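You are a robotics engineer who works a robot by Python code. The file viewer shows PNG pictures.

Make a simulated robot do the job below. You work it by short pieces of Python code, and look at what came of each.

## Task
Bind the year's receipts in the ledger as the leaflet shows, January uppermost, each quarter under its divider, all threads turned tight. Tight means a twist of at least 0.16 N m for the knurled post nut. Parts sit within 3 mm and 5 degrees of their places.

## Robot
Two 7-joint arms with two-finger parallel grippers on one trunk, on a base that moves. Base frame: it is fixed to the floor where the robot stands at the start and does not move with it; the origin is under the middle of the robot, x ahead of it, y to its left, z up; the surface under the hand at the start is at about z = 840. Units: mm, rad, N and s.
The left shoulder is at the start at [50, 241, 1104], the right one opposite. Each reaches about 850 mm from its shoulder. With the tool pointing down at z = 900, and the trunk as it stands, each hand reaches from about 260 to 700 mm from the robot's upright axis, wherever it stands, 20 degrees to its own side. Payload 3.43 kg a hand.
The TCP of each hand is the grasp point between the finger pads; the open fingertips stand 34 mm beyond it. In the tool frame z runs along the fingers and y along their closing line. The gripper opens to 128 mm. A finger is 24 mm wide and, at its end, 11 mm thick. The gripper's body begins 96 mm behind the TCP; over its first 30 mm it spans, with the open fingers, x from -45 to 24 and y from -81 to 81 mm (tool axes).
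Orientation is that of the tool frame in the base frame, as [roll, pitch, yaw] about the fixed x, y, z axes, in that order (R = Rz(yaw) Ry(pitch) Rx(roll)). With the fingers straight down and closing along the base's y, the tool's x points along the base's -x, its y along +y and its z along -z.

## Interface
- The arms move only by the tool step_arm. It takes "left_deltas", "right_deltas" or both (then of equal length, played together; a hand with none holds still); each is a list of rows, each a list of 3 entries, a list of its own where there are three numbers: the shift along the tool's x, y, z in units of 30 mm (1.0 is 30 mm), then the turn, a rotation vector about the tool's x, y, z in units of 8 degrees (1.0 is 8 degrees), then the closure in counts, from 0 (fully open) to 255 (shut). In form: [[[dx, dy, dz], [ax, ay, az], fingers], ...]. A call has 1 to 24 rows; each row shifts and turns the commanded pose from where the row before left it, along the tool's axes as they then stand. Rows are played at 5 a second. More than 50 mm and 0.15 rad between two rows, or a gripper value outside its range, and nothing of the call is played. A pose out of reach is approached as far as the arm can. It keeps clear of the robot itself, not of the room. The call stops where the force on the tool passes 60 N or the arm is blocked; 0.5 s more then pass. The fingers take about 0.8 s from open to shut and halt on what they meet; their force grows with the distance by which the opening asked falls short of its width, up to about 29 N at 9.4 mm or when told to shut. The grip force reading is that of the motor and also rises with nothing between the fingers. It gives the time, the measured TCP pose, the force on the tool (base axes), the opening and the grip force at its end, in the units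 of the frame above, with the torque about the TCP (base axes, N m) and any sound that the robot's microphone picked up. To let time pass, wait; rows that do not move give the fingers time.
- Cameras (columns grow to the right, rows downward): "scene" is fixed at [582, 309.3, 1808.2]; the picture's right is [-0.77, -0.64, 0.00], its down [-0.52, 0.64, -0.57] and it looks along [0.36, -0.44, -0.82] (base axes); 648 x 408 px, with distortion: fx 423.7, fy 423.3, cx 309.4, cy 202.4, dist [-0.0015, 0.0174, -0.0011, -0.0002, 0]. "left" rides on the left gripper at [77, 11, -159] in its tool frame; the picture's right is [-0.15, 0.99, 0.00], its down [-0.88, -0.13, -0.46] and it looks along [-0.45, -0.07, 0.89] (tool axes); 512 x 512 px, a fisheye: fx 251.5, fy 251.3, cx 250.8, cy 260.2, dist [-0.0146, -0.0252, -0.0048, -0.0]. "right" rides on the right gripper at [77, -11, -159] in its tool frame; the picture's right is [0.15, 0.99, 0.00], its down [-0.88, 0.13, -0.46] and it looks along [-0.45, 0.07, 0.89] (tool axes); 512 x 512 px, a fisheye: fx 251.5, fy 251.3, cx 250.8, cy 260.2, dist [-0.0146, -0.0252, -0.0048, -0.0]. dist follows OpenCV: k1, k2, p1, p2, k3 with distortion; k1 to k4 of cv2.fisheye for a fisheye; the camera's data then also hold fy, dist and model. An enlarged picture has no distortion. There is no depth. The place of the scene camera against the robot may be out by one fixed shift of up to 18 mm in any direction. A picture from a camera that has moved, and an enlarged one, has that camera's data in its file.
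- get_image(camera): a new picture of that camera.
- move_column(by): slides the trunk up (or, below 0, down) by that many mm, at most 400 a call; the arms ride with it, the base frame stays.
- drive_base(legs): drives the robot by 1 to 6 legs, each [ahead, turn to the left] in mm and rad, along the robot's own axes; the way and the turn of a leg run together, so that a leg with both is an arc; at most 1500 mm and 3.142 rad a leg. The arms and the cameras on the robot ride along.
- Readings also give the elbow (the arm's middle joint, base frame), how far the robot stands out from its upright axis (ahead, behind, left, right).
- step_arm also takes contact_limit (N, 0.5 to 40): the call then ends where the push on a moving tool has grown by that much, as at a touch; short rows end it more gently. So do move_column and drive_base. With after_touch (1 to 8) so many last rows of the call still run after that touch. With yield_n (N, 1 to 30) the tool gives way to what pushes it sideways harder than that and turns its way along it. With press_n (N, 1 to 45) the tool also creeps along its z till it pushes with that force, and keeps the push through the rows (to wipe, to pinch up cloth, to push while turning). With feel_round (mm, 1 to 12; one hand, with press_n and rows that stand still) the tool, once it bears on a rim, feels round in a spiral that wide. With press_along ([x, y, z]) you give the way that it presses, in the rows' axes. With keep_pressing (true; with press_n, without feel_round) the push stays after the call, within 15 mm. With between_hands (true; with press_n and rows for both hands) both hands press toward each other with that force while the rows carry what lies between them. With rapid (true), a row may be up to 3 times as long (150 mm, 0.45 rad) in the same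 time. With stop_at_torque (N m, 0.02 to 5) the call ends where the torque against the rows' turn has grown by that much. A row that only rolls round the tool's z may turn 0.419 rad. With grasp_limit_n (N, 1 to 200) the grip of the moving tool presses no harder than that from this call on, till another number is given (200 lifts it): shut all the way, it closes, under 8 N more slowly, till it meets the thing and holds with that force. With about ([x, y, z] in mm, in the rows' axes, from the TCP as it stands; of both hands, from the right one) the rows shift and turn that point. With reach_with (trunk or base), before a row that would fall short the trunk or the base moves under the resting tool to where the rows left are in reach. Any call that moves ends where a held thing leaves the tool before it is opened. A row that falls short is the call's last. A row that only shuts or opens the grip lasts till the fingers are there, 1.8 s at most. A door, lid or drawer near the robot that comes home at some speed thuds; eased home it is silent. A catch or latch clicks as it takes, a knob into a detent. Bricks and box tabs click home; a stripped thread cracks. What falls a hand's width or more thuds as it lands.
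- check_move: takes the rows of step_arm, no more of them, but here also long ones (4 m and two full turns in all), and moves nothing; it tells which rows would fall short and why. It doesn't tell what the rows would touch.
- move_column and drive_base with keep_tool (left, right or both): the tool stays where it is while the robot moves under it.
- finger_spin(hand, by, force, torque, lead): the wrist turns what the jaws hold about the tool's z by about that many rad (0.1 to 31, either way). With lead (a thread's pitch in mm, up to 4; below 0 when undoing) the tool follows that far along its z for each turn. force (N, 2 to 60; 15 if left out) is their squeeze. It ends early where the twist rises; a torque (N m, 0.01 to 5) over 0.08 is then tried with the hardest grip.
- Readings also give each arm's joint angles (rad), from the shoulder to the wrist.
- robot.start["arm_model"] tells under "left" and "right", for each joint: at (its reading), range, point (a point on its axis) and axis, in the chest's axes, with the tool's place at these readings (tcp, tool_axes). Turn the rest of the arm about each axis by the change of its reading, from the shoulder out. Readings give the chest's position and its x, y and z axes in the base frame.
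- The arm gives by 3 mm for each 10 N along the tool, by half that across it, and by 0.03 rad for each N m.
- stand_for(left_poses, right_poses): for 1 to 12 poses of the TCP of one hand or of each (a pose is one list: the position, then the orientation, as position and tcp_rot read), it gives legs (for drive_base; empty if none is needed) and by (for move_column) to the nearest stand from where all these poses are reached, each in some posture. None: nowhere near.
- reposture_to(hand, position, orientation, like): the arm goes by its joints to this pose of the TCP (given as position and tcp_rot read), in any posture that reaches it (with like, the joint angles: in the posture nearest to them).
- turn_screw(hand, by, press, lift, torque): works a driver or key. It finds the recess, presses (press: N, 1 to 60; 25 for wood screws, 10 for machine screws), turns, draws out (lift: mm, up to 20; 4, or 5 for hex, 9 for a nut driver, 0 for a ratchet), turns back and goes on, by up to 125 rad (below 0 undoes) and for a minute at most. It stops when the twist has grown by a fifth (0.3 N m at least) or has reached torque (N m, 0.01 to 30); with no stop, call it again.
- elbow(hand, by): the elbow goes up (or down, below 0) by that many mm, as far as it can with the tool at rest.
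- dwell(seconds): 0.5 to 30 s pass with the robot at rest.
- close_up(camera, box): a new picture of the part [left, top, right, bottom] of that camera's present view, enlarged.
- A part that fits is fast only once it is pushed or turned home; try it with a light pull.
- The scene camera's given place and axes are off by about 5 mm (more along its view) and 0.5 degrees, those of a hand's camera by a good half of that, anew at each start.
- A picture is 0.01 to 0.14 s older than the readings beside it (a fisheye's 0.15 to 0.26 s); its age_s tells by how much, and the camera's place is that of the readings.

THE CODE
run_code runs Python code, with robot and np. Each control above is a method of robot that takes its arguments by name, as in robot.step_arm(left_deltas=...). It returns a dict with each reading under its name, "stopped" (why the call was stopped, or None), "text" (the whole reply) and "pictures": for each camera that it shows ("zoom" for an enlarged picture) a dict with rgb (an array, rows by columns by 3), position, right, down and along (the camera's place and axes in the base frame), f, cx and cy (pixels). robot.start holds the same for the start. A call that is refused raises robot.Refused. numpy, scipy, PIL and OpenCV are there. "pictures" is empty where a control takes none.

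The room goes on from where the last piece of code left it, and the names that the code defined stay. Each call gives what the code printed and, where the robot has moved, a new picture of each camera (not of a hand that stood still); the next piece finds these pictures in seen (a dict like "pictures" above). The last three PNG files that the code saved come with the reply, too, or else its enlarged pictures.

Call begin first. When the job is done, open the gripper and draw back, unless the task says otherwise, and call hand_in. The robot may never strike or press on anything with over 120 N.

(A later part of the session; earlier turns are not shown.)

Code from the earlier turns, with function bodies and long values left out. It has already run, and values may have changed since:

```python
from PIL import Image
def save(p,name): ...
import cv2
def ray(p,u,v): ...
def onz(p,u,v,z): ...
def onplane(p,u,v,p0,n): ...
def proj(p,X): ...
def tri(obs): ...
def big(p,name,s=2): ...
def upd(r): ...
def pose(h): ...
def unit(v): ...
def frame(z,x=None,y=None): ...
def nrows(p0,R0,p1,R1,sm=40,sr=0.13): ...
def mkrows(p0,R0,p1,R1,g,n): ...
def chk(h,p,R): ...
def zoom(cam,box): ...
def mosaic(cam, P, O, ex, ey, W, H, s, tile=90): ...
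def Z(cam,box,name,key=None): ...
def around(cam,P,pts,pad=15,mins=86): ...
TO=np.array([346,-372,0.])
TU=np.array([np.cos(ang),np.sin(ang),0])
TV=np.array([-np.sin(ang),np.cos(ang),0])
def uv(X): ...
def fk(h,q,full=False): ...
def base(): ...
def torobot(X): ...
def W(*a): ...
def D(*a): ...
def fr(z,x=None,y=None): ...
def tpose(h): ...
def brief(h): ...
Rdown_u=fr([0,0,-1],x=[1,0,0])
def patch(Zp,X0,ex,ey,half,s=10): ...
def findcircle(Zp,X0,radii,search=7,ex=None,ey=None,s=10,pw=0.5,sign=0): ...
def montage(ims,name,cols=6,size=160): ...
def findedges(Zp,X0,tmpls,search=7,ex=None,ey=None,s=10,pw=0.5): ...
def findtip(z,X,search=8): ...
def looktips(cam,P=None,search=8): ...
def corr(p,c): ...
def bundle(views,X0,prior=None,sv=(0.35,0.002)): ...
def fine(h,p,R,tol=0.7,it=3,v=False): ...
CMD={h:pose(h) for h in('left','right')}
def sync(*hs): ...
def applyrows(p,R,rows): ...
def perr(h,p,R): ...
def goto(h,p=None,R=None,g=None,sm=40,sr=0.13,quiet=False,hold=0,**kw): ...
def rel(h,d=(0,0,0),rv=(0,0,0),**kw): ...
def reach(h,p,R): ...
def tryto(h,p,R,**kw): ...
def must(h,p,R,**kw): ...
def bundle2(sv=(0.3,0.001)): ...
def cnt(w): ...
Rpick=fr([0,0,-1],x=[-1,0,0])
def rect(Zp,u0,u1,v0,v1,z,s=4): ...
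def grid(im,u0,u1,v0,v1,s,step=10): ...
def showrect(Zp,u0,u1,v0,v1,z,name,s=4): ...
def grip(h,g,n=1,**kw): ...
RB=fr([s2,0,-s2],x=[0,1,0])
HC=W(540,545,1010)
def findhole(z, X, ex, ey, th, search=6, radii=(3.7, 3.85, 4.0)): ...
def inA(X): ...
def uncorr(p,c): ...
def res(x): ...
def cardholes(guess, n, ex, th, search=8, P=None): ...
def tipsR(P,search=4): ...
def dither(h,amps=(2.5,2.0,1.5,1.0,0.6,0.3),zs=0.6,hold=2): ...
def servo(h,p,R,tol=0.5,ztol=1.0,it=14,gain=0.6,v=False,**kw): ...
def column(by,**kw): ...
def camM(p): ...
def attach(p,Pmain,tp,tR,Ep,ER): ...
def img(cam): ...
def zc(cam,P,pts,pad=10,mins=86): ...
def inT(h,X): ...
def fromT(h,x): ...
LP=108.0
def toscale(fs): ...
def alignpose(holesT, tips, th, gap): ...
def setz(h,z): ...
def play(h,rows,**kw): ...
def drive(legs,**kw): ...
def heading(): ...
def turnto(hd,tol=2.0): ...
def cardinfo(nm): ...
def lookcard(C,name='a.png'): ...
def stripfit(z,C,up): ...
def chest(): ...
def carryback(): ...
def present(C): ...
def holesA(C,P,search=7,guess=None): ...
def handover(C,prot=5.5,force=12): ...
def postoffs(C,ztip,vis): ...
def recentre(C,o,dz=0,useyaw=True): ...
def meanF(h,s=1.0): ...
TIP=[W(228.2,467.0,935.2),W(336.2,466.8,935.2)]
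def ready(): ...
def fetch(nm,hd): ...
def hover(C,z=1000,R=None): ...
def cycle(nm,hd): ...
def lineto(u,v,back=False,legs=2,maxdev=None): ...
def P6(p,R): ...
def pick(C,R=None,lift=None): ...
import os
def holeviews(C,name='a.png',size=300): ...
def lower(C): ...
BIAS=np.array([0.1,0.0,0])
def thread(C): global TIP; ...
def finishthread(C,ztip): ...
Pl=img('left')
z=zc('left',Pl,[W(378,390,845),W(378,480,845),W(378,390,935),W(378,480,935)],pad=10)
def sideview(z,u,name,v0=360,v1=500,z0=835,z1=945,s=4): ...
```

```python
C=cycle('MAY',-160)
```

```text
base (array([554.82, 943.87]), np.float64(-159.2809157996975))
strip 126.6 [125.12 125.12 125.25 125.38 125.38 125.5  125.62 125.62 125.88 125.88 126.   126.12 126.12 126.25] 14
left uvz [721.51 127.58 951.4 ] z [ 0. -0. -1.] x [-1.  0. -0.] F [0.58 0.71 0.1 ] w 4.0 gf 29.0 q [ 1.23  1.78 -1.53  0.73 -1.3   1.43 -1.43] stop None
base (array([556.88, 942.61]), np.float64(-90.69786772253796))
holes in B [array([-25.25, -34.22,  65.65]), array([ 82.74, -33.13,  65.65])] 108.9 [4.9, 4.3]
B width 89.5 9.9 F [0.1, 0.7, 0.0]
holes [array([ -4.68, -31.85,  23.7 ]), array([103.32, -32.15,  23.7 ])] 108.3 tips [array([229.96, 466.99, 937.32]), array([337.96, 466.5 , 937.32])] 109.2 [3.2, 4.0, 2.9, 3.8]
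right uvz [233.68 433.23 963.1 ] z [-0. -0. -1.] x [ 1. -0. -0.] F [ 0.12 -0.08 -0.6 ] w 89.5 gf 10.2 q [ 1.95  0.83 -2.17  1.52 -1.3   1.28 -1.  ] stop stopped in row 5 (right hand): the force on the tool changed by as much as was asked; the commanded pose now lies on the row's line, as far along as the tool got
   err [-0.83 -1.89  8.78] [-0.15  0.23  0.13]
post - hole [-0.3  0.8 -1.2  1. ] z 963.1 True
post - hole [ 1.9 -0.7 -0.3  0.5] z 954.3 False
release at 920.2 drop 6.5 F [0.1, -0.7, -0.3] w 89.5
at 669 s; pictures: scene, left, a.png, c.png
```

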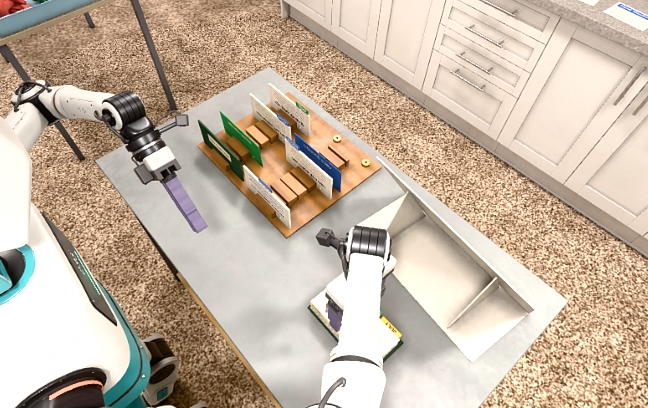

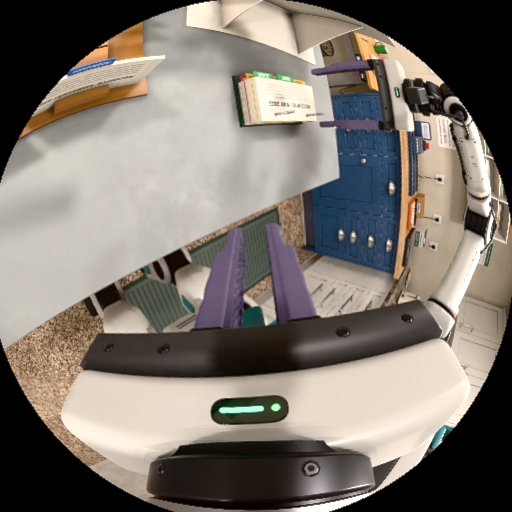

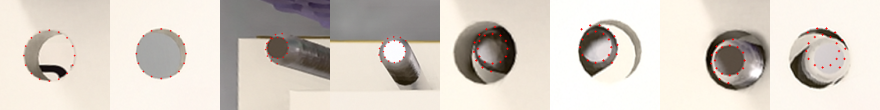

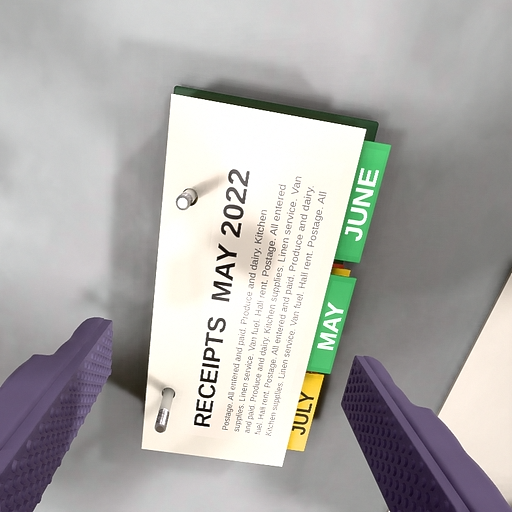

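```python
def checkside(name='d.png'):
    Pl=img('left');z=zc('left',Pl,[W(378,390,845),W(378,480,845),W(378,390,935),W(378,480,935)],pad=10);sideview(z,377.5,name)
checkside()
ready();turnto(-176)
must('left',W(480,480,1110),Rpick)
lineto(765,937,back=True,legs=1)
C=cardinfo('APR');C['v']+=0.5;C['side']=-1;C['uc']=888
must('left',W(740,300,1080),Rpick)
hover(C);pick(C,lift=-15)
must('left',W(720,300,1095),Rpick);must('left',W(580,370,1100),Rpick,quiet=False)
```

```text
base (array([557.42, 943.01]), np.float64(183.86350770415254))
base (array([767.86, 936.68]), np.float64(178.47770442992277))
strip 130.1 [130.   130.12 131.38] 2
left uvz [841.38 129.44 951.  ] z [-0.  0. -1.] x [-1. -0.  0.] F [ 0.05  1.43 -0.5 ] w 4.1 gf 28.8 q [ 1.64  2.18 -1.61  0.73 -1.6   1.55 -1.42] stop None
left uvz [ 581.18  369.36 1100.2 ] z [-0.  0. -1.] x [-1.  0.  0.] F [-0.5   0.52  0.  ] w 4.0 gf 29.3 q [ 1.22  2.24 -1.02  1.95 -1.27  1.74 -0.17] stop None
   err [ 1.18 -0.64  0.2 ] [ 0.09  0.06 -0.03]
at 697 s; pictures: scene, right, left, d.png, a.png
```

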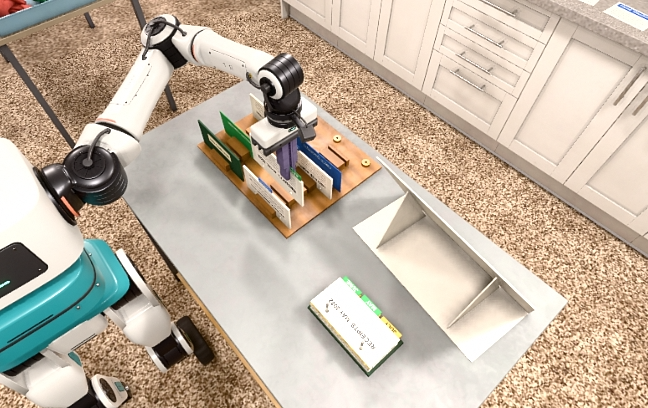

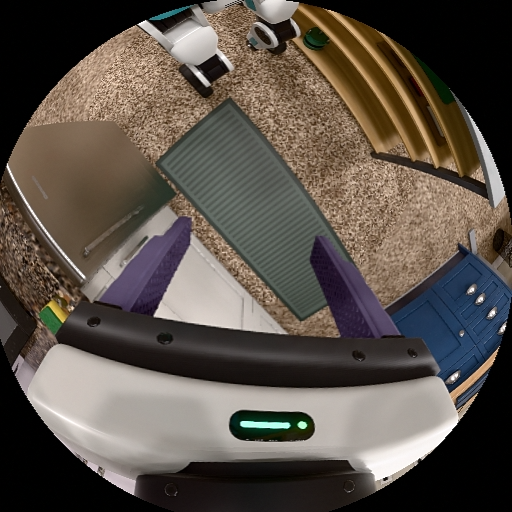

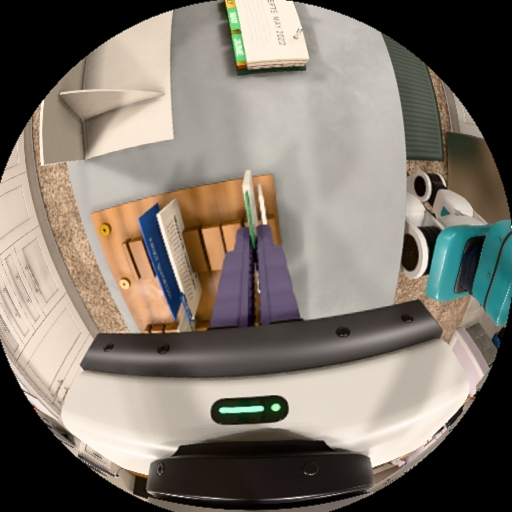

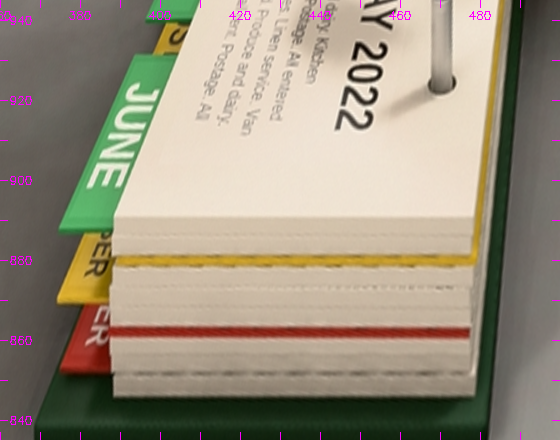

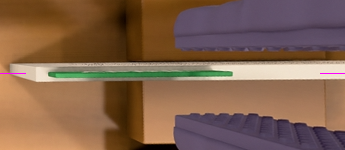

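```python
lineto(557,942,legs=1);carryback();present(C);handover(C,prot=4.8);thread(C);lower(C);os.remove('b.png')
```

```text
base (array([557.32, 944.11]), np.float64(178.53500020943588))
base (array([557.63, 942.95]), np.float64(-89.60924791178941))
holes in B [array([-55.46, -35.46,  64.26]), array([ 52.54, -35.86,  64.26])] 109.6 [5.6, 4.9]
B width 89.8 10.5 F [0.6, 0.7, 0.1]
holes [array([-52.81, -32.1 ,  26.04]), array([ 55.19, -31.59,  26.04])] 106.9 tips [array([229.26, 466.09, 935.2 ]), array([337.26, 466.01, 935.2 ])] 108.0 [3.4, 3.3, 3.6, 4.4]
post - hole [-0.9  0.  -1.2  0.3] z 954.5 False
release at 925.2 drop 4.2 F [-0.8, -1.0, 0.9] w 89.8
at 733 s; pictures: scene, right, left, a.png, c.png
```

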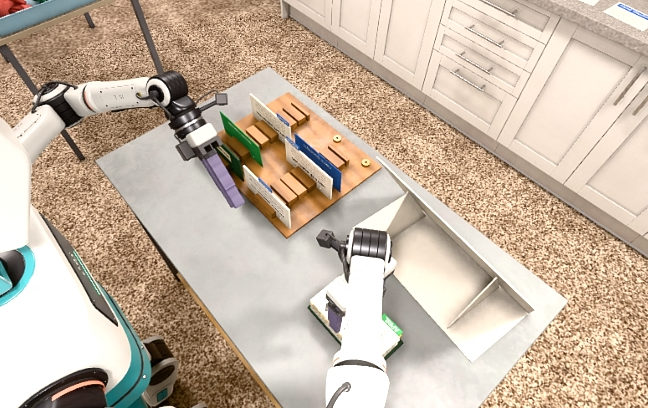

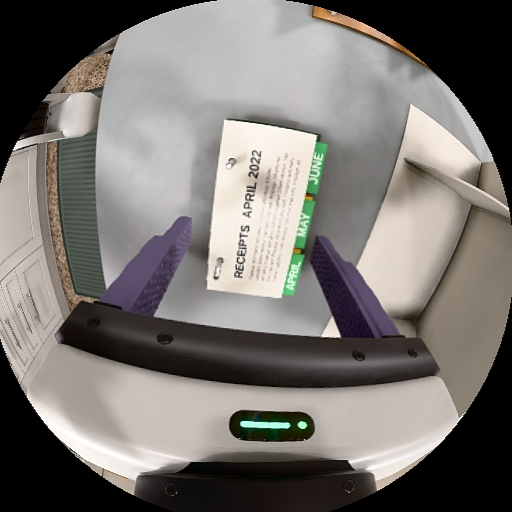

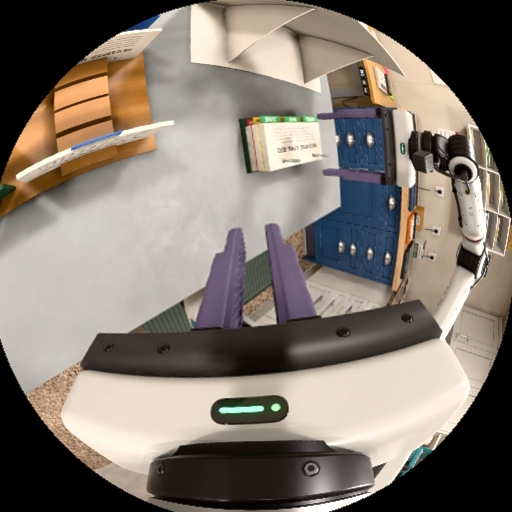

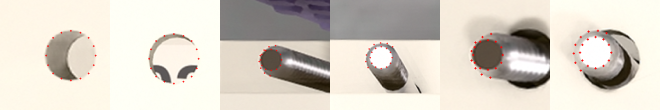

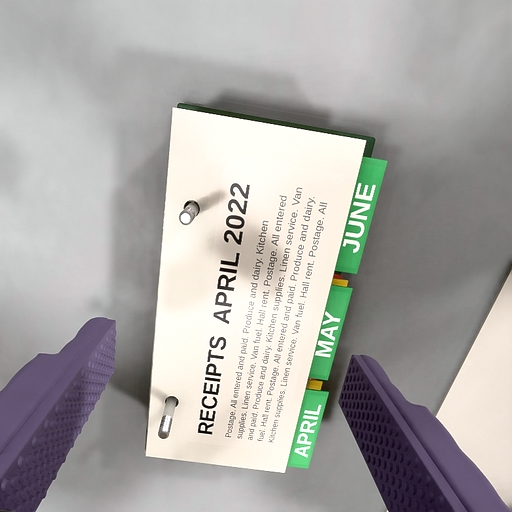

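```python
BIAS=np.array([-0.5,-0.2,0]);C=cycle('Q2',-110)
```

```text
base (array([555.69, 943.01]), np.float64(-110.69409477260369))
strip 312.4 [312.38 312.38 312.5 ] 3
left uvz [839.68 313.35 950.6 ] z [ 0.   -0.02 -1.  ] x [-1.  0. -0.] F [ 0.18 -3.83  0.6 ] w 0.9 gf 28.3 q [ 1.51  1.18 -1.55  1.36 -1.59  1.52 -1.03] stop None
base (array([554.84, 945.5 ]), np.float64(-89.38006479373708))
holes in B [array([-58.68, -36.59,  67.97]), array([ 49.32, -36.59,  67.97])] 108.5 [3.4, 2.7]
B width 89.6 9.8 F [-0.2, -0.1, 0.2]
holes [array([-52.52, -31.72,  27.37]), array([ 55.48, -31.82,  27.37])] 107.9 tips [array([228.03, 464.59, 937.14]), array([336.03, 464.2 , 937.14])] 109.1 [3.5, 3.7, 3.6, 4.5]
post - hole [ 1.1  0.1 -0.2  0.7] z 957.8 False
right uvz [282.87 434.26 948.2 ] z [-0.  0. -1.] x [ 1. -0. -0.] F [-0.62 -0.52  0.3 ] w 89.6 gf 10.5 q [ 1.95  0.75 -2.2   1.57 -1.28  1.23 -0.87] stop stopped in row 6 (right hand): the force on the tool changed by as much as was asked; the commanded pose now lies on the row's line, as far along as the tool got
   err [ 2.96  1.82 15.  ] [ 0.09  0.11 -0.03]
caught; post - hole [-1.   0.9 -1.3  1.4]
release at 930.2 drop 5.8 F [0.6, 0.7, 1.4] w 89.6
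at 780 s; pictures: scene, a.png, c.png
```

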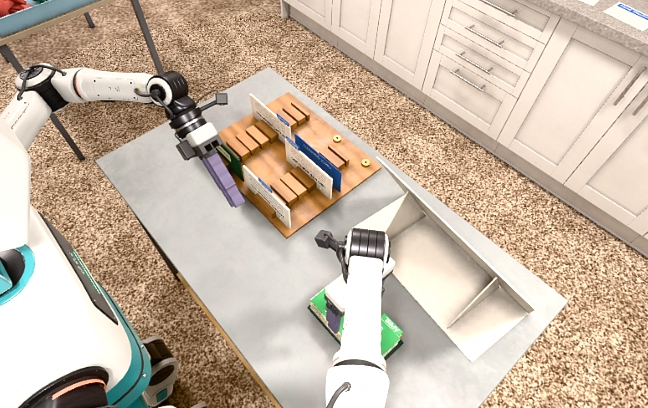

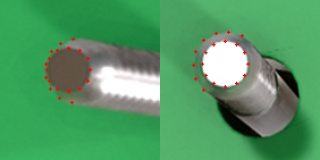

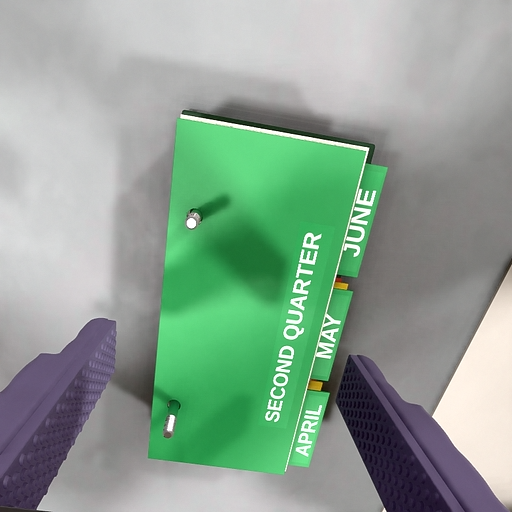

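```python
checkside();BIAS=np.array([-0.4,0.0,0]);C=cycle('MAR',-125)
```

```text
base (array([555.76, 943.73]), np.float64(-125.3045185484397))
strip 236.4 [236.38 236.38 236.38] 3
left uvz [625.88 235.56 950.5 ] z [ 0.  0. -1.] x [-1.  0. -0.] F [-0.13  1.3   0.2 ] w 4.4 gf 28.7 q [ 1.49  0.99 -1.52  1.13 -1.61  1.54 -0.81] stop None
base (array([555.88, 941.93]), np.float64(-90.35409304545946))
holes in B [array([-53.09, -34.58,  65.26]), array([ 54.91, -34.58,  65.26])] 109.1 [5.6, 4.5]
B width 89.3 10.3 F [-0.1, -0.2, 1.0]
holes [array([-54.46, -31.65,  24.7 ]), array([ 53.54, -32.05,  24.7 ])] 107.7 tips [array([226.84, 470.54, 927.79]), array([334.84, 470.97, 927.79])] 104.0 [4.9, 5.2, 1.8, 3.3]
Traceback (most recent call last):
  File "code78", line 1, in <module>
    checkside();BIAS=np.array([-0.4,0.0,0]);C=cycle('MAR',-125)
                                              ~~~~~^^^^^^^^^^^^
  File "code60", line 3, in cycle
    C=fetch(nm,hd);globals()['C']=C;carryback();present(C);handover(C,prot=4.8);thread(C);lower(C)
                                                                                ~~~~~~^^^
  File "code71", line 14, in thread
    if abs(sh-LP)>1.6 or abs(st-LP)>2.0 or abs(uv(tp[0])[1]-uv(tp[1])[1])>4: montage(vis,'a.png');raise RuntimeError('measure not sure')
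                                                                                                  ^^^^^^^^^^^^^^^^^^^^^^^^^^^^^^^^^^^^^^
RuntimeError: measure not sure
at 818 s; pictures: scene, right, left, d.png, b.png, a.png
```

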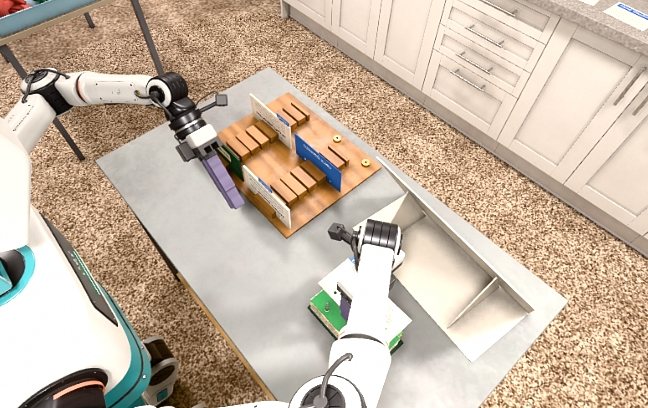

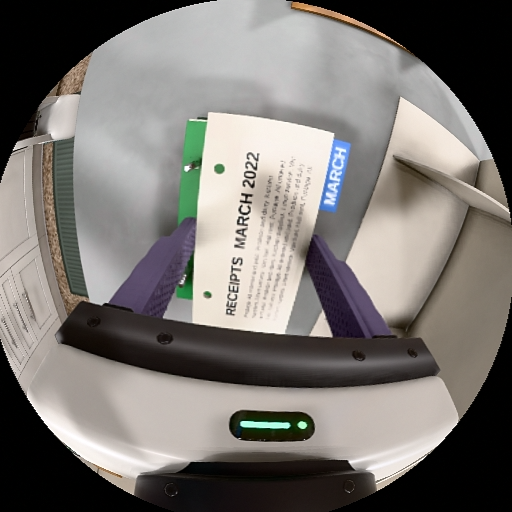

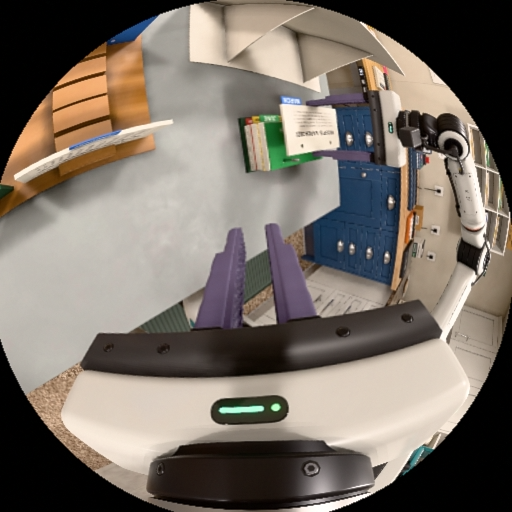

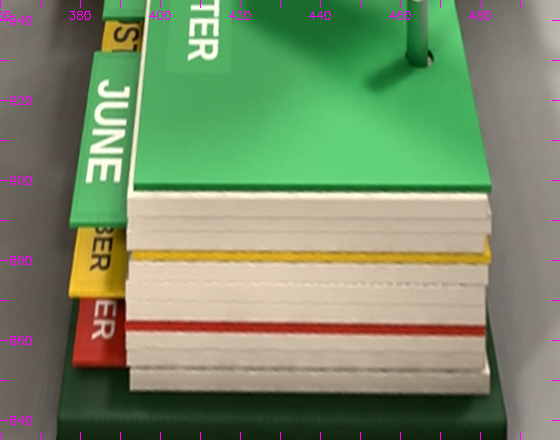

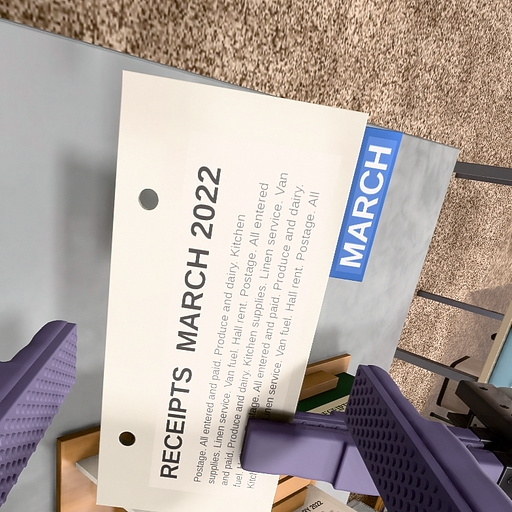

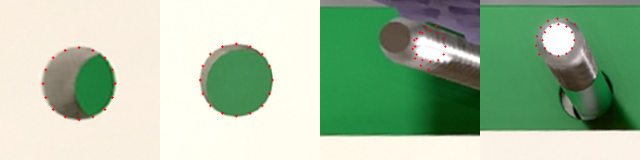

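```python
TIP=[W(227.5,468.5,935.2),W(335.5,468.5,935.2)]
rel('right',[0,0,25]);thread(C);lower(C)
```

```text
holes [array([-54.46, -31.65,  24.7 ]), array([ 53.54, -32.05,  24.7 ])] 107.7 tips [array([228.96, 467.57, 934.84]), array([336.96, 467.17, 934.84])] 107.8 [4.8, 5.2, 2.4, 3.8]
post - hole [-1.3 -0.9 -0.6 -0.8] z 952.8 False
release at 932.2 drop 5.5 F [0.1, 0.1, 0.3] w 89.3
at 832 s; pictures: scene, right, a.png, c.png
```

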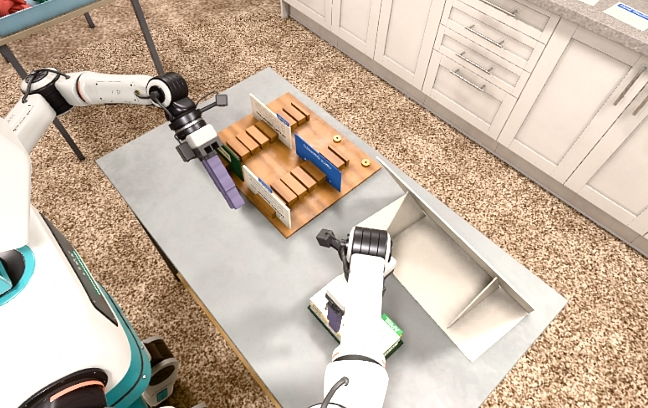

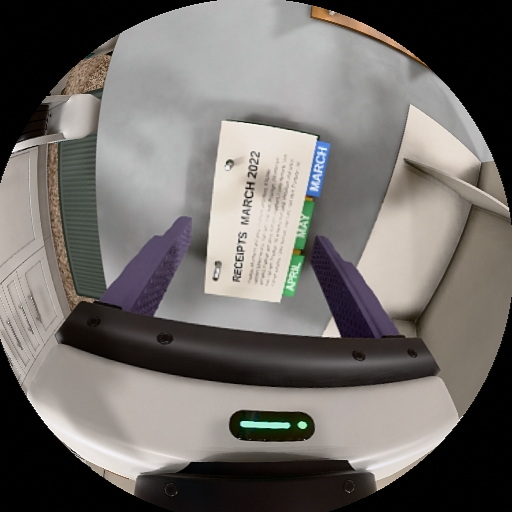

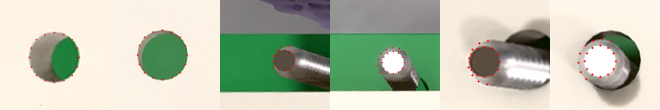

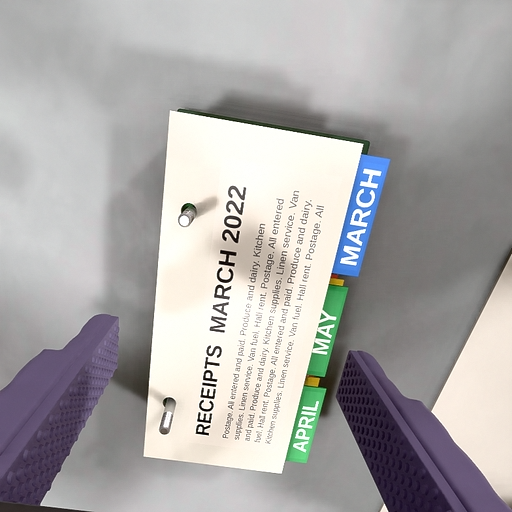

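```python
def resettip():
    global TIP
    TIP=[W(228.5,466.4,935.2),W(336.5,466.3,935.2)]
resettip();C=cycle('FEB',-90)
```

```text
base (array([555.88, 941.93]), np.float64(-90.35409304545946))
strip 379.3 [378.   378.   378.12 378.12 378.25 378.25 378.38 378.5  378.62 378.75 378.75 378.88 379.   379.  ] 14
left uvz [718.32 381.94 952.1 ] z [-0. -0. -1.] x [-1.  0.  0.] F [-0.31  0.05 -0.3 ] w 4.2 gf 28.6 q [ 1.49  0.47 -1.52  1.26 -1.65  1.56 -0.78] stop None
base (array([555.79, 941.91]), np.float64(-90.35409304545946))
holes in B [array([-31.21, -36.9 ,  65.66]), array([ 76.79, -36.5 ,  65.66])] 108.9 [5.2, 4.2]
B width 89.6 10.8 F [0.4, 0.3, 0.8]
holes [array([ -4.07, -31.89,  25.03]), array([103.93, -31.49,  25.03])] 107.5 tips [array([228.02, 465.12, 936.09]), array([336.02, 465.12, 936.09])] 108.5 [4.3, 4.0, 3.6, 4.2]
post - hole [ 0.4  0.9 -0.2  1.1] z 954.4 False
release at 937.2 drop 5.2 F [-0.8, -0.1, 0.4] w 89.6
at 874 s; pictures: scene, left, a.png, c.png
```

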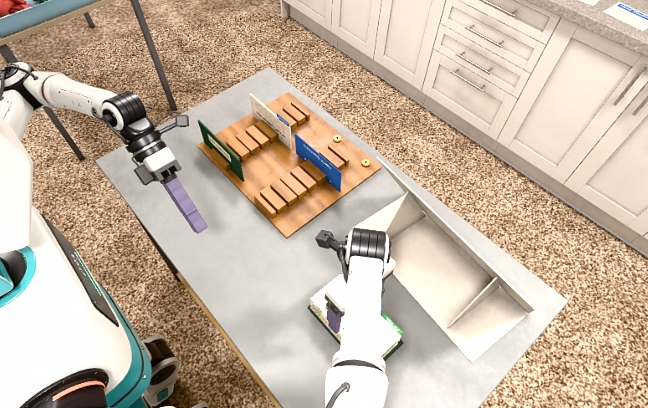

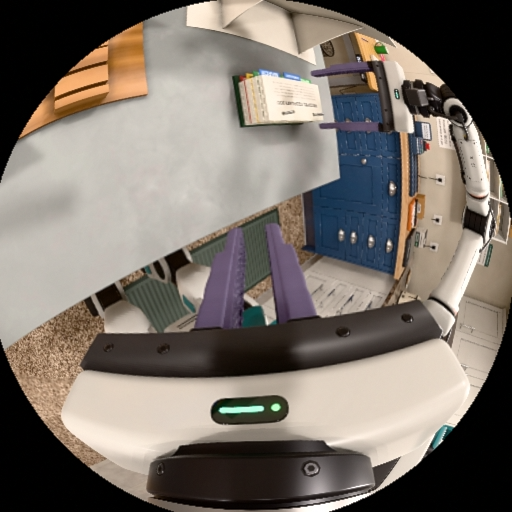

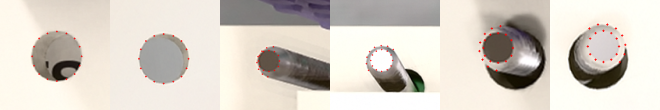

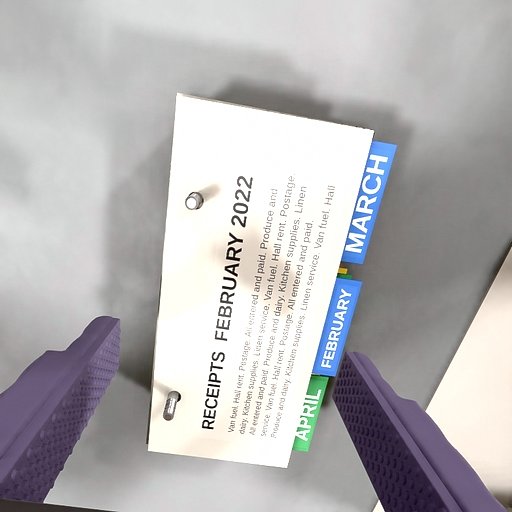

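```python
checkside();resettip();C=cycle('JAN',-138)
```

```text
base (array([558.28, 942.15]), np.float64(-137.2793364666739))
strip 199.7 [198.75 199.   199.   199.   199.12 199.12 199.12 199.12 199.25 199.25 199.38 199.38 199.5  199.5 ] 14
left uvz [933.55 201.6  948.4 ] z [ 0.  0. -1.] x [-1.  0. -0.] F [1.77 2.05 0.8 ] w 3.7 gf 29.1 q [ 1.25  1.61 -1.41  0.7  -1.44  1.48 -1.66] stop None
base (array([555.84, 944.46]), np.float64(-90.5832761635118))
holes in B [array([-55.68, -32.12,  65.46]), array([ 52.32, -32.12,  65.46])] 109.0 [5.2, 4.6]
B width 89.6 10.8 F [-1.4, -0.3, -0.2]
holes [array([-53.7 , -32.01,  23.38]), array([ 54.3 , -31.71,  23.38])] 108.5 tips [array([227.9, 465.5, 935.2]), array([335.9, 465.5, 935.2])] 108.0 [4.9, 4.0, 2.2, 4.4]
post - hole [-1.9  1.  -0.8  1.2] z 951.9 False
release at 942.2 drop 6.8 F [-0.2, -0.5, 0.0] w 89.6
at 924 s; pictures: scene, d.png, a.png, c.png
```

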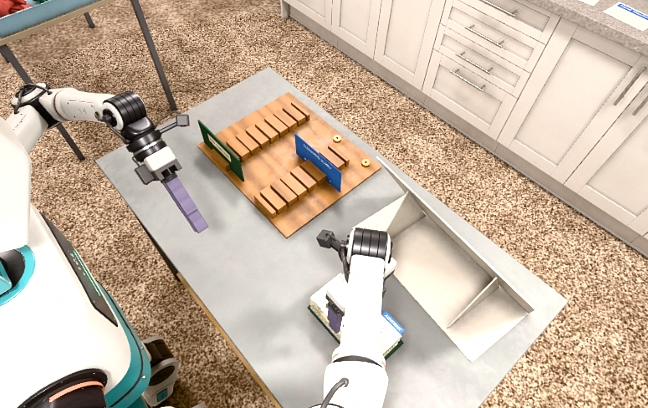

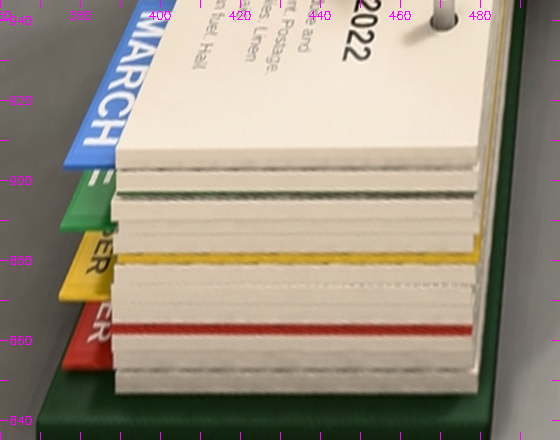

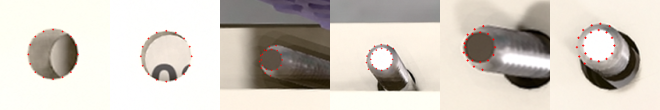

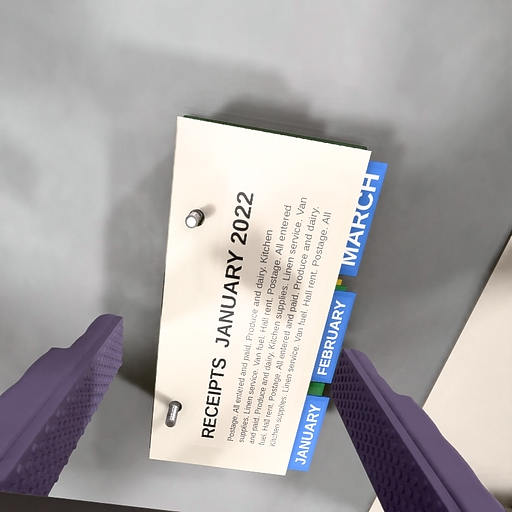

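```python
resettip();BIAS=np.array([-0.6,0.2,0]);C=cycle('Q1',-133);checkside()
```

```text
base (array([555.23, 941.6 ]), np.float64(-133.15404034173196))
strip 202.2 [202.12 202.25 202.38] 3
left uvz [627.44 200.89 952.6 ] z [ 0. -0. -1.] x [-1.  0. -0.] F [-0.3  -1.17 -0.1 ] w 1.0 gf 28.8 q [ 1.49  1.15 -1.51  1.08 -1.59  1.54 -0.89] stop None
base (array([552.81, 942.08]), np.float64(-89.55195213227633))
holes in B [array([-54.16, -35.26,  69.62]), array([ 53.84, -35.16,  69.62])] 107.7 [3.3, 3.1]
B width 89.6 9.7 F [0.7, -0.7, 0.3]
holes [array([-51.63, -32.03,  26.53]), array([ 56.37, -31.43,  26.53])] 108.4 tips [array([229.09, 467.24, 935.91]), array([337.09, 467.14, 935.91])] 108.4 [3.9, 4.0, 2.1, 4.2]
post - hole [ 0.1 -0.4  0.6 -0.8] z 955.7 False
release at 947.2 drop 6.7 F [0.2, -0.1, 0.8] w 89.6
at 972 s; pictures: scene, left, a.png, c.png, d.png
```

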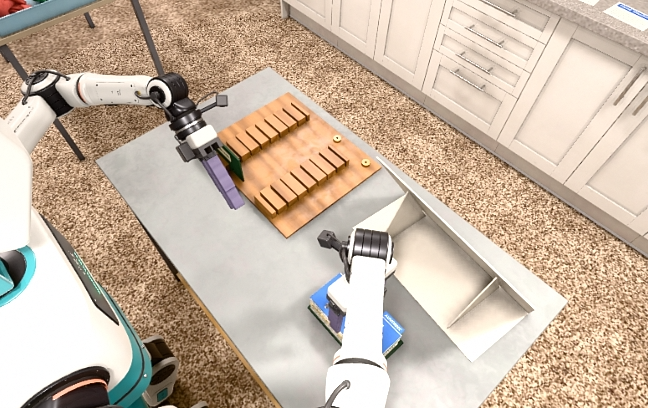

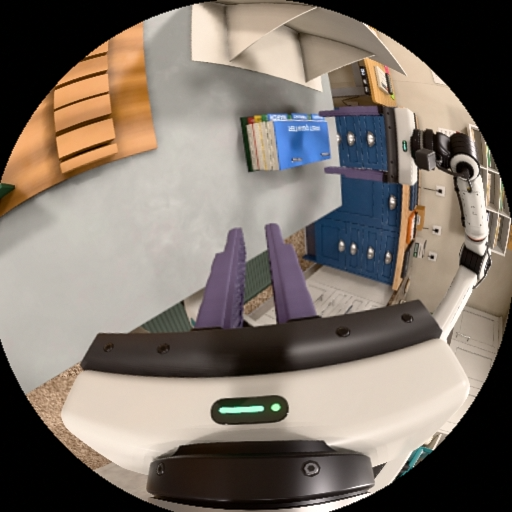

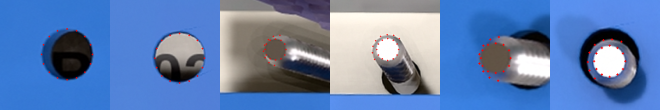

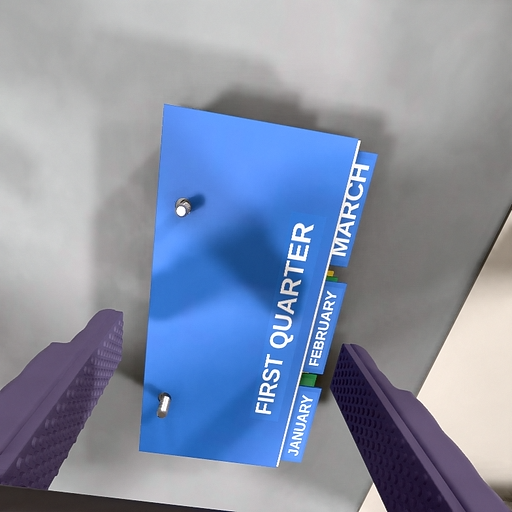

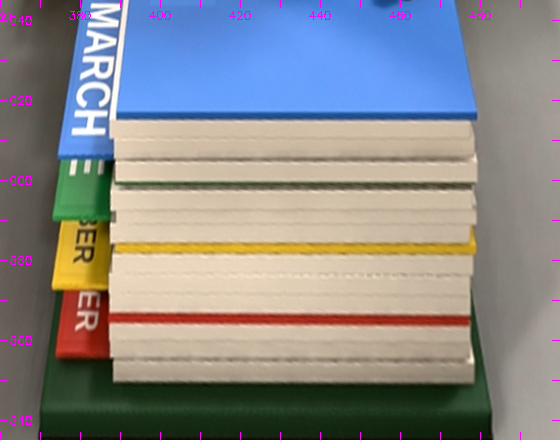

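```python
ready();turnto(-90)
must('left',W(860,470,1050),fr([0,-0.55,-0.83],x=[0,1,0]),g=0,hold=2)
P=img('left');zf_=zc('left',P,[W(780,381,850),W(990,381,850),W(780,381,950),W(990,381,950)],pad=8);save(zf_,'b.png')
C=cardinfo('COVER');C['ztop']=947
must('left',W(850,420,1080),fr([0,0,-1],x=[-0.7,0.7,0]))
hover(C,z=1008)
P=img('left');zt_=zc('left',P,[W(775,381,947),W(900,381,947)],pad=8);save(zt_,'a.png');showrect(zt_,770,900,360,400,947,'c.png',s=5)
```

```text
base (array([552.81, 942.08]), np.float64(-89.55195213227633))
at 985 s; pictures: scene, right, left, b.png, a.png, c.png
```

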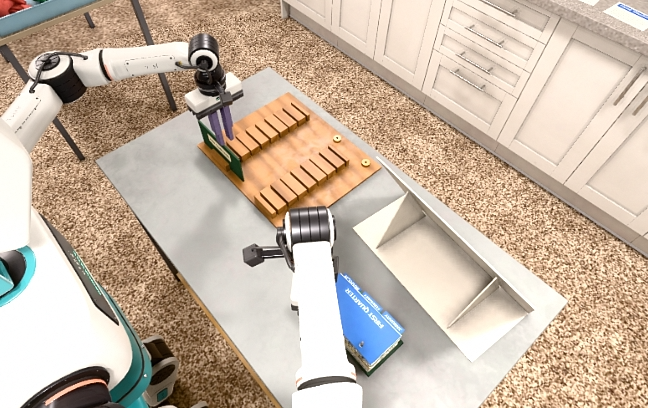

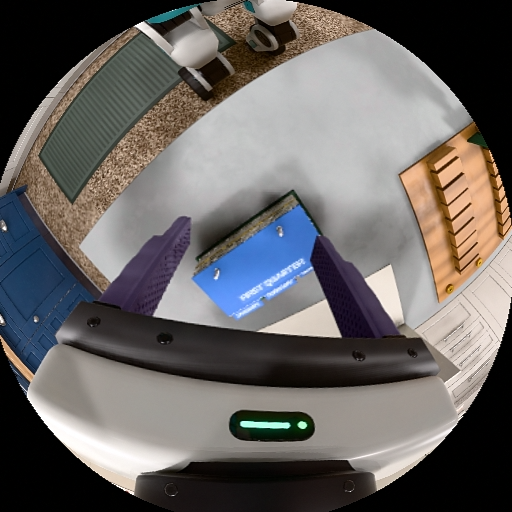

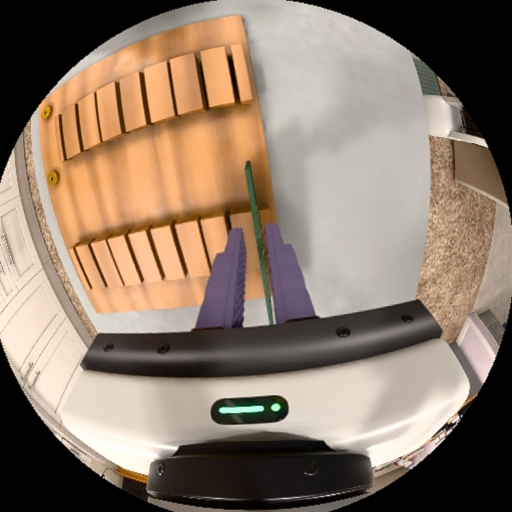

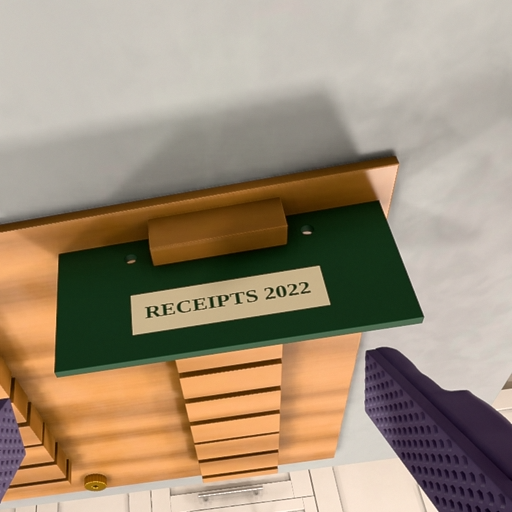

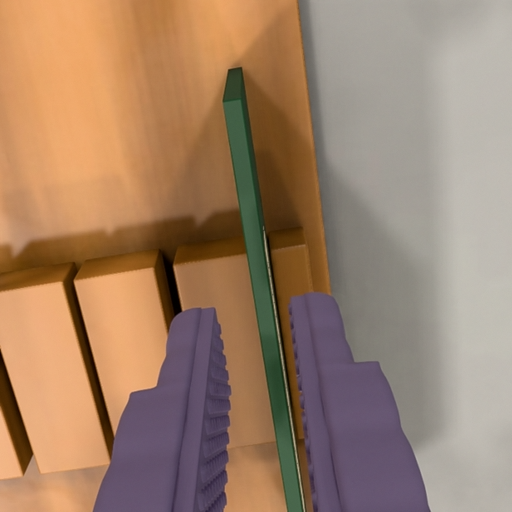

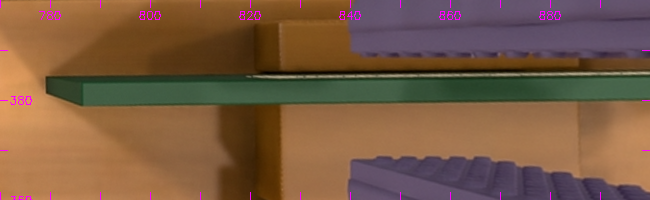

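```python
X,e=tri([(zf_,55,371),(zt_,240,99)]);print(uv(X),e);vf=uv(X)[1]
for n,(a,b) in dict(tl=(55,371),tr=(423,318),bl=(59,254),br=(380,201),h1=(131.5,259),h2=(307,229.5)).items(): print(n,uv(onplane(zf_,a,b,W(0,vf,0),TV)))
```

```text
[785.83 383.71 945.62] [0.88, 0.88]
tl [784.91 383.71 945.23]
tr [983.38 383.71 943.99]
bl [784.4  383.71 852.72]
br [984.4  383.71 849.64]
h1 [830.36 383.71 867.04]
h2 [937.54 383.71 864.65]
at 985 s; pictures: none, as the robot has not moved
```

```python
C.update(ztop=945.,h=94.,he=15.,uc=886.,v=381.5)
pick(C);carryback();present(C)
P=img('right');fs,X,sp=holesA(C,P);print([inT('right',x) for x in X],sp,[(f['r'],f['score']) for f in fs]);montage([f['vis'] for f in fs],'c.png')
zq=zc('right',P,[HC+RB@[a,b,0] for a in(-105,105) for b in(-52,52)],pad=5);save(zq,'b.png')
```

```text
strip 381.0 [381. 381. 381.] 3
left uvz [840.19 383.34 953.5 ] z [ 0.  0. -1.] x [-1.  0. -0.] F [-0.19  0.47 -0.4 ] w 4.3 gf 29.2 q [ 1.62  0.69 -1.7   1.27 -1.51  1.49 -1.01] stop None
base (array([552.81, 942.08]), np.float64(-89.55195213227633))
[array([-52.98, -35.68,  68.83]), array([ 55.02, -35.58,  68.83])] 107.60004646839144 [(4.0, 2.5261776447296143), (3.9, 3.3161535263061523)]
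at 1000 s; pictures: scene, right, left, a.png, c.png, b.png
```

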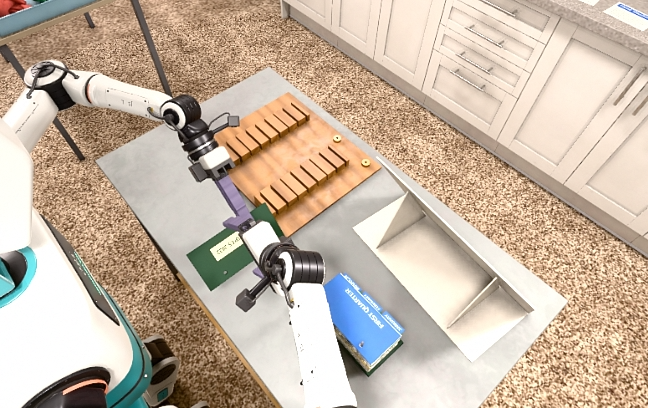

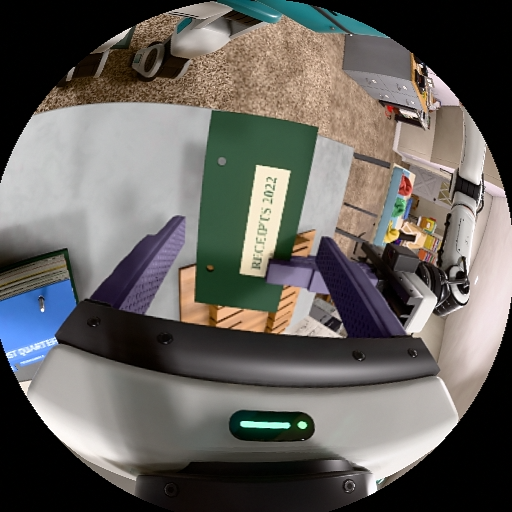

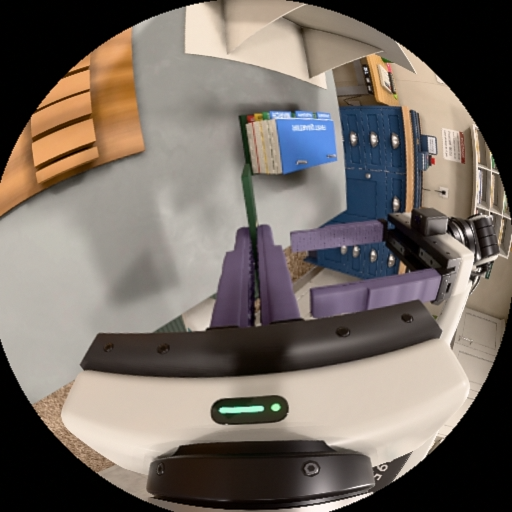

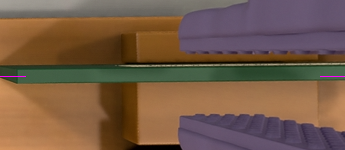

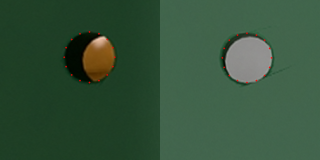

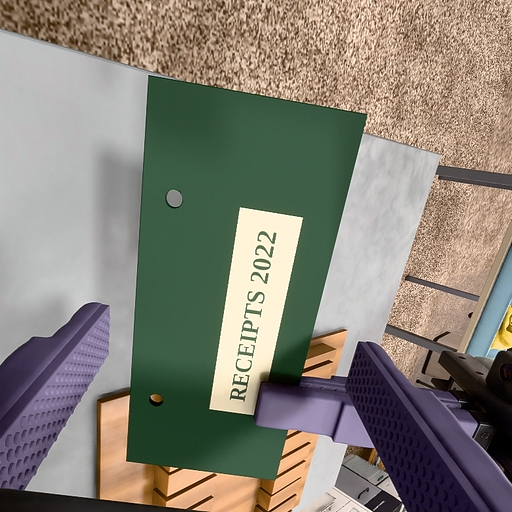

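```python
nn=CMD['left'][1][:,1]
c=[inT('right',onplane(zq,a,b,X[0],nn)) for a,b in[(148,75),(366,113),(127,461),(277,479)]];print(c)
hh=(c[1][1]-c[0][1]+c[3][1]-c[2][1])/2;he=np.mean([inT('right',x)[1] for x in X])-(c[0][1]+c[2][1])/2;print(hh,he)
assert 92<hh<97 and 13.5<he<17
C.update(h=float(hh),he=float(he),th=4.5)
resettip();handover(C,prot=4.8);thread(C);lower(C);os.remove('b.png');checkside()
```

```text
[array([100.87, -50.48,  68.83]), array([101.23,  43.01,  68.83]), array([-98.62, -49.98,  68.83]), array([-98.57,  44.28,  68.83])]
93.87542039267532 14.594904396650307
holes in B [array([-53.01, -35.67,  68.99]), array([ 54.99, -35.57,  68.99])] 107.4 [2.4, 3.2]
B width 93.5 10.7 F [-0.3, 1.0, -0.5]
holes [array([-55.19, -31.77,  23.05]), array([ 52.81, -31.97,  23.05])] 109.0 tips [array([228.35, 466.42, 935.56]), array([336.35, 466.42, 935.56])] 108.2 [3.0, 2.9, 2.9, 3.8]
post - hole [ 0.6 -0.7  1.2 -0.9] z 951.9 False
release at 949.2 drop 7.6 F [-0.1, 0.0, -0.5] w 93.5
at 1018 s; pictures: scene, right, left, a.png, c.png, d.png
```

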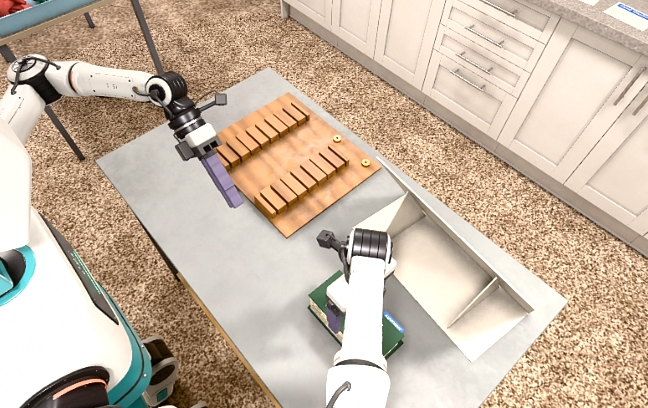

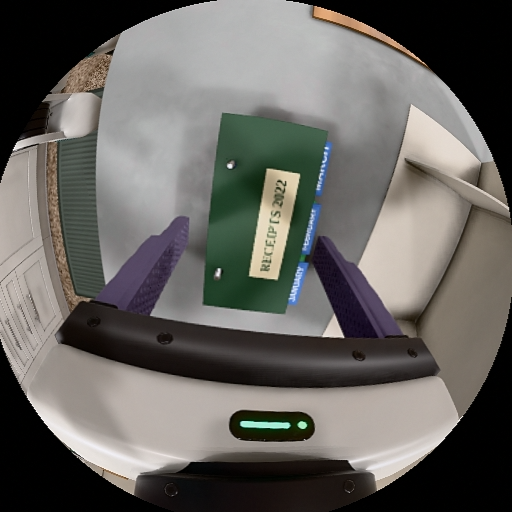

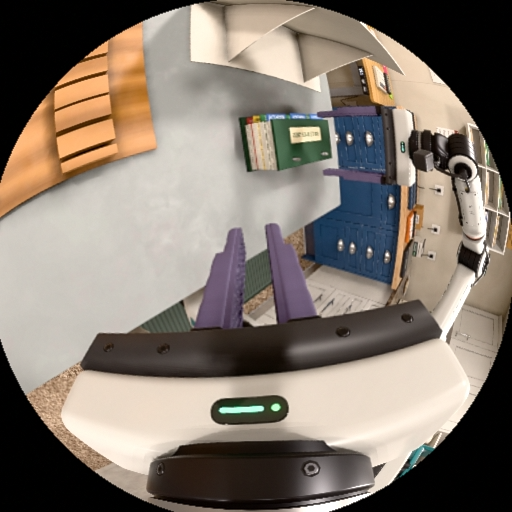

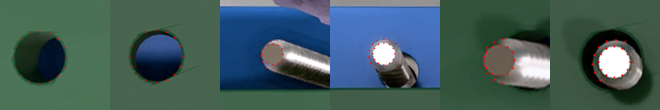

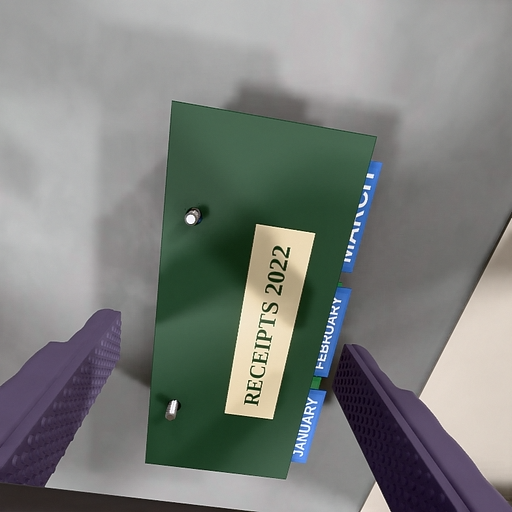

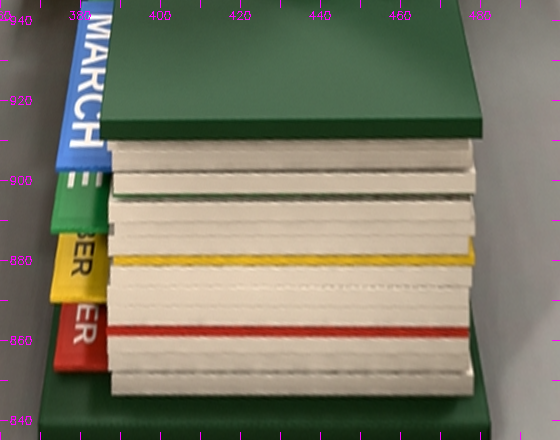

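```python
must('right',W(200,520,1080),Rdown_u);must('right',W(100,600,1080),Rdown_u)
must('left',W(560,560,1030),fr([-0.85,-0.2,-0.5],x=[0,-1,0]))
Rv=fr([-0.85,-0.45,-0.28],x=[0,0,-1])
Rv=fr([-0.85,-0.4,-0.33],x=[0.4,-0.9,0])
r=tryto('left',W(470,560,955),Rv,hold=2)
P=img('left');z=zc('left',P,[W(185,480,845),W(385,390,845),W(185,480,940),W(385,390,940)],pad=8);save(z,'a.png');print(uv(P['position']))
```

```text
left uvz [470.42 561.38 953.7 ] z [-0.85 -0.4  -0.34] x [ 0.42 -0.91  0.  ] F [ 0.47  0.19 -0.2 ] w 18.3 gf 0.1 q [ 0.69  0.62 -1.31  2.16 -2.8   0.53  2.08] stop None
   err [ 0.42  1.38 -1.3 ] [ 0.25 -0.29 -0.03]
[ 637.46  553.11 1016.54]
at 1023 s; pictures: scene, right, left, a.png
```

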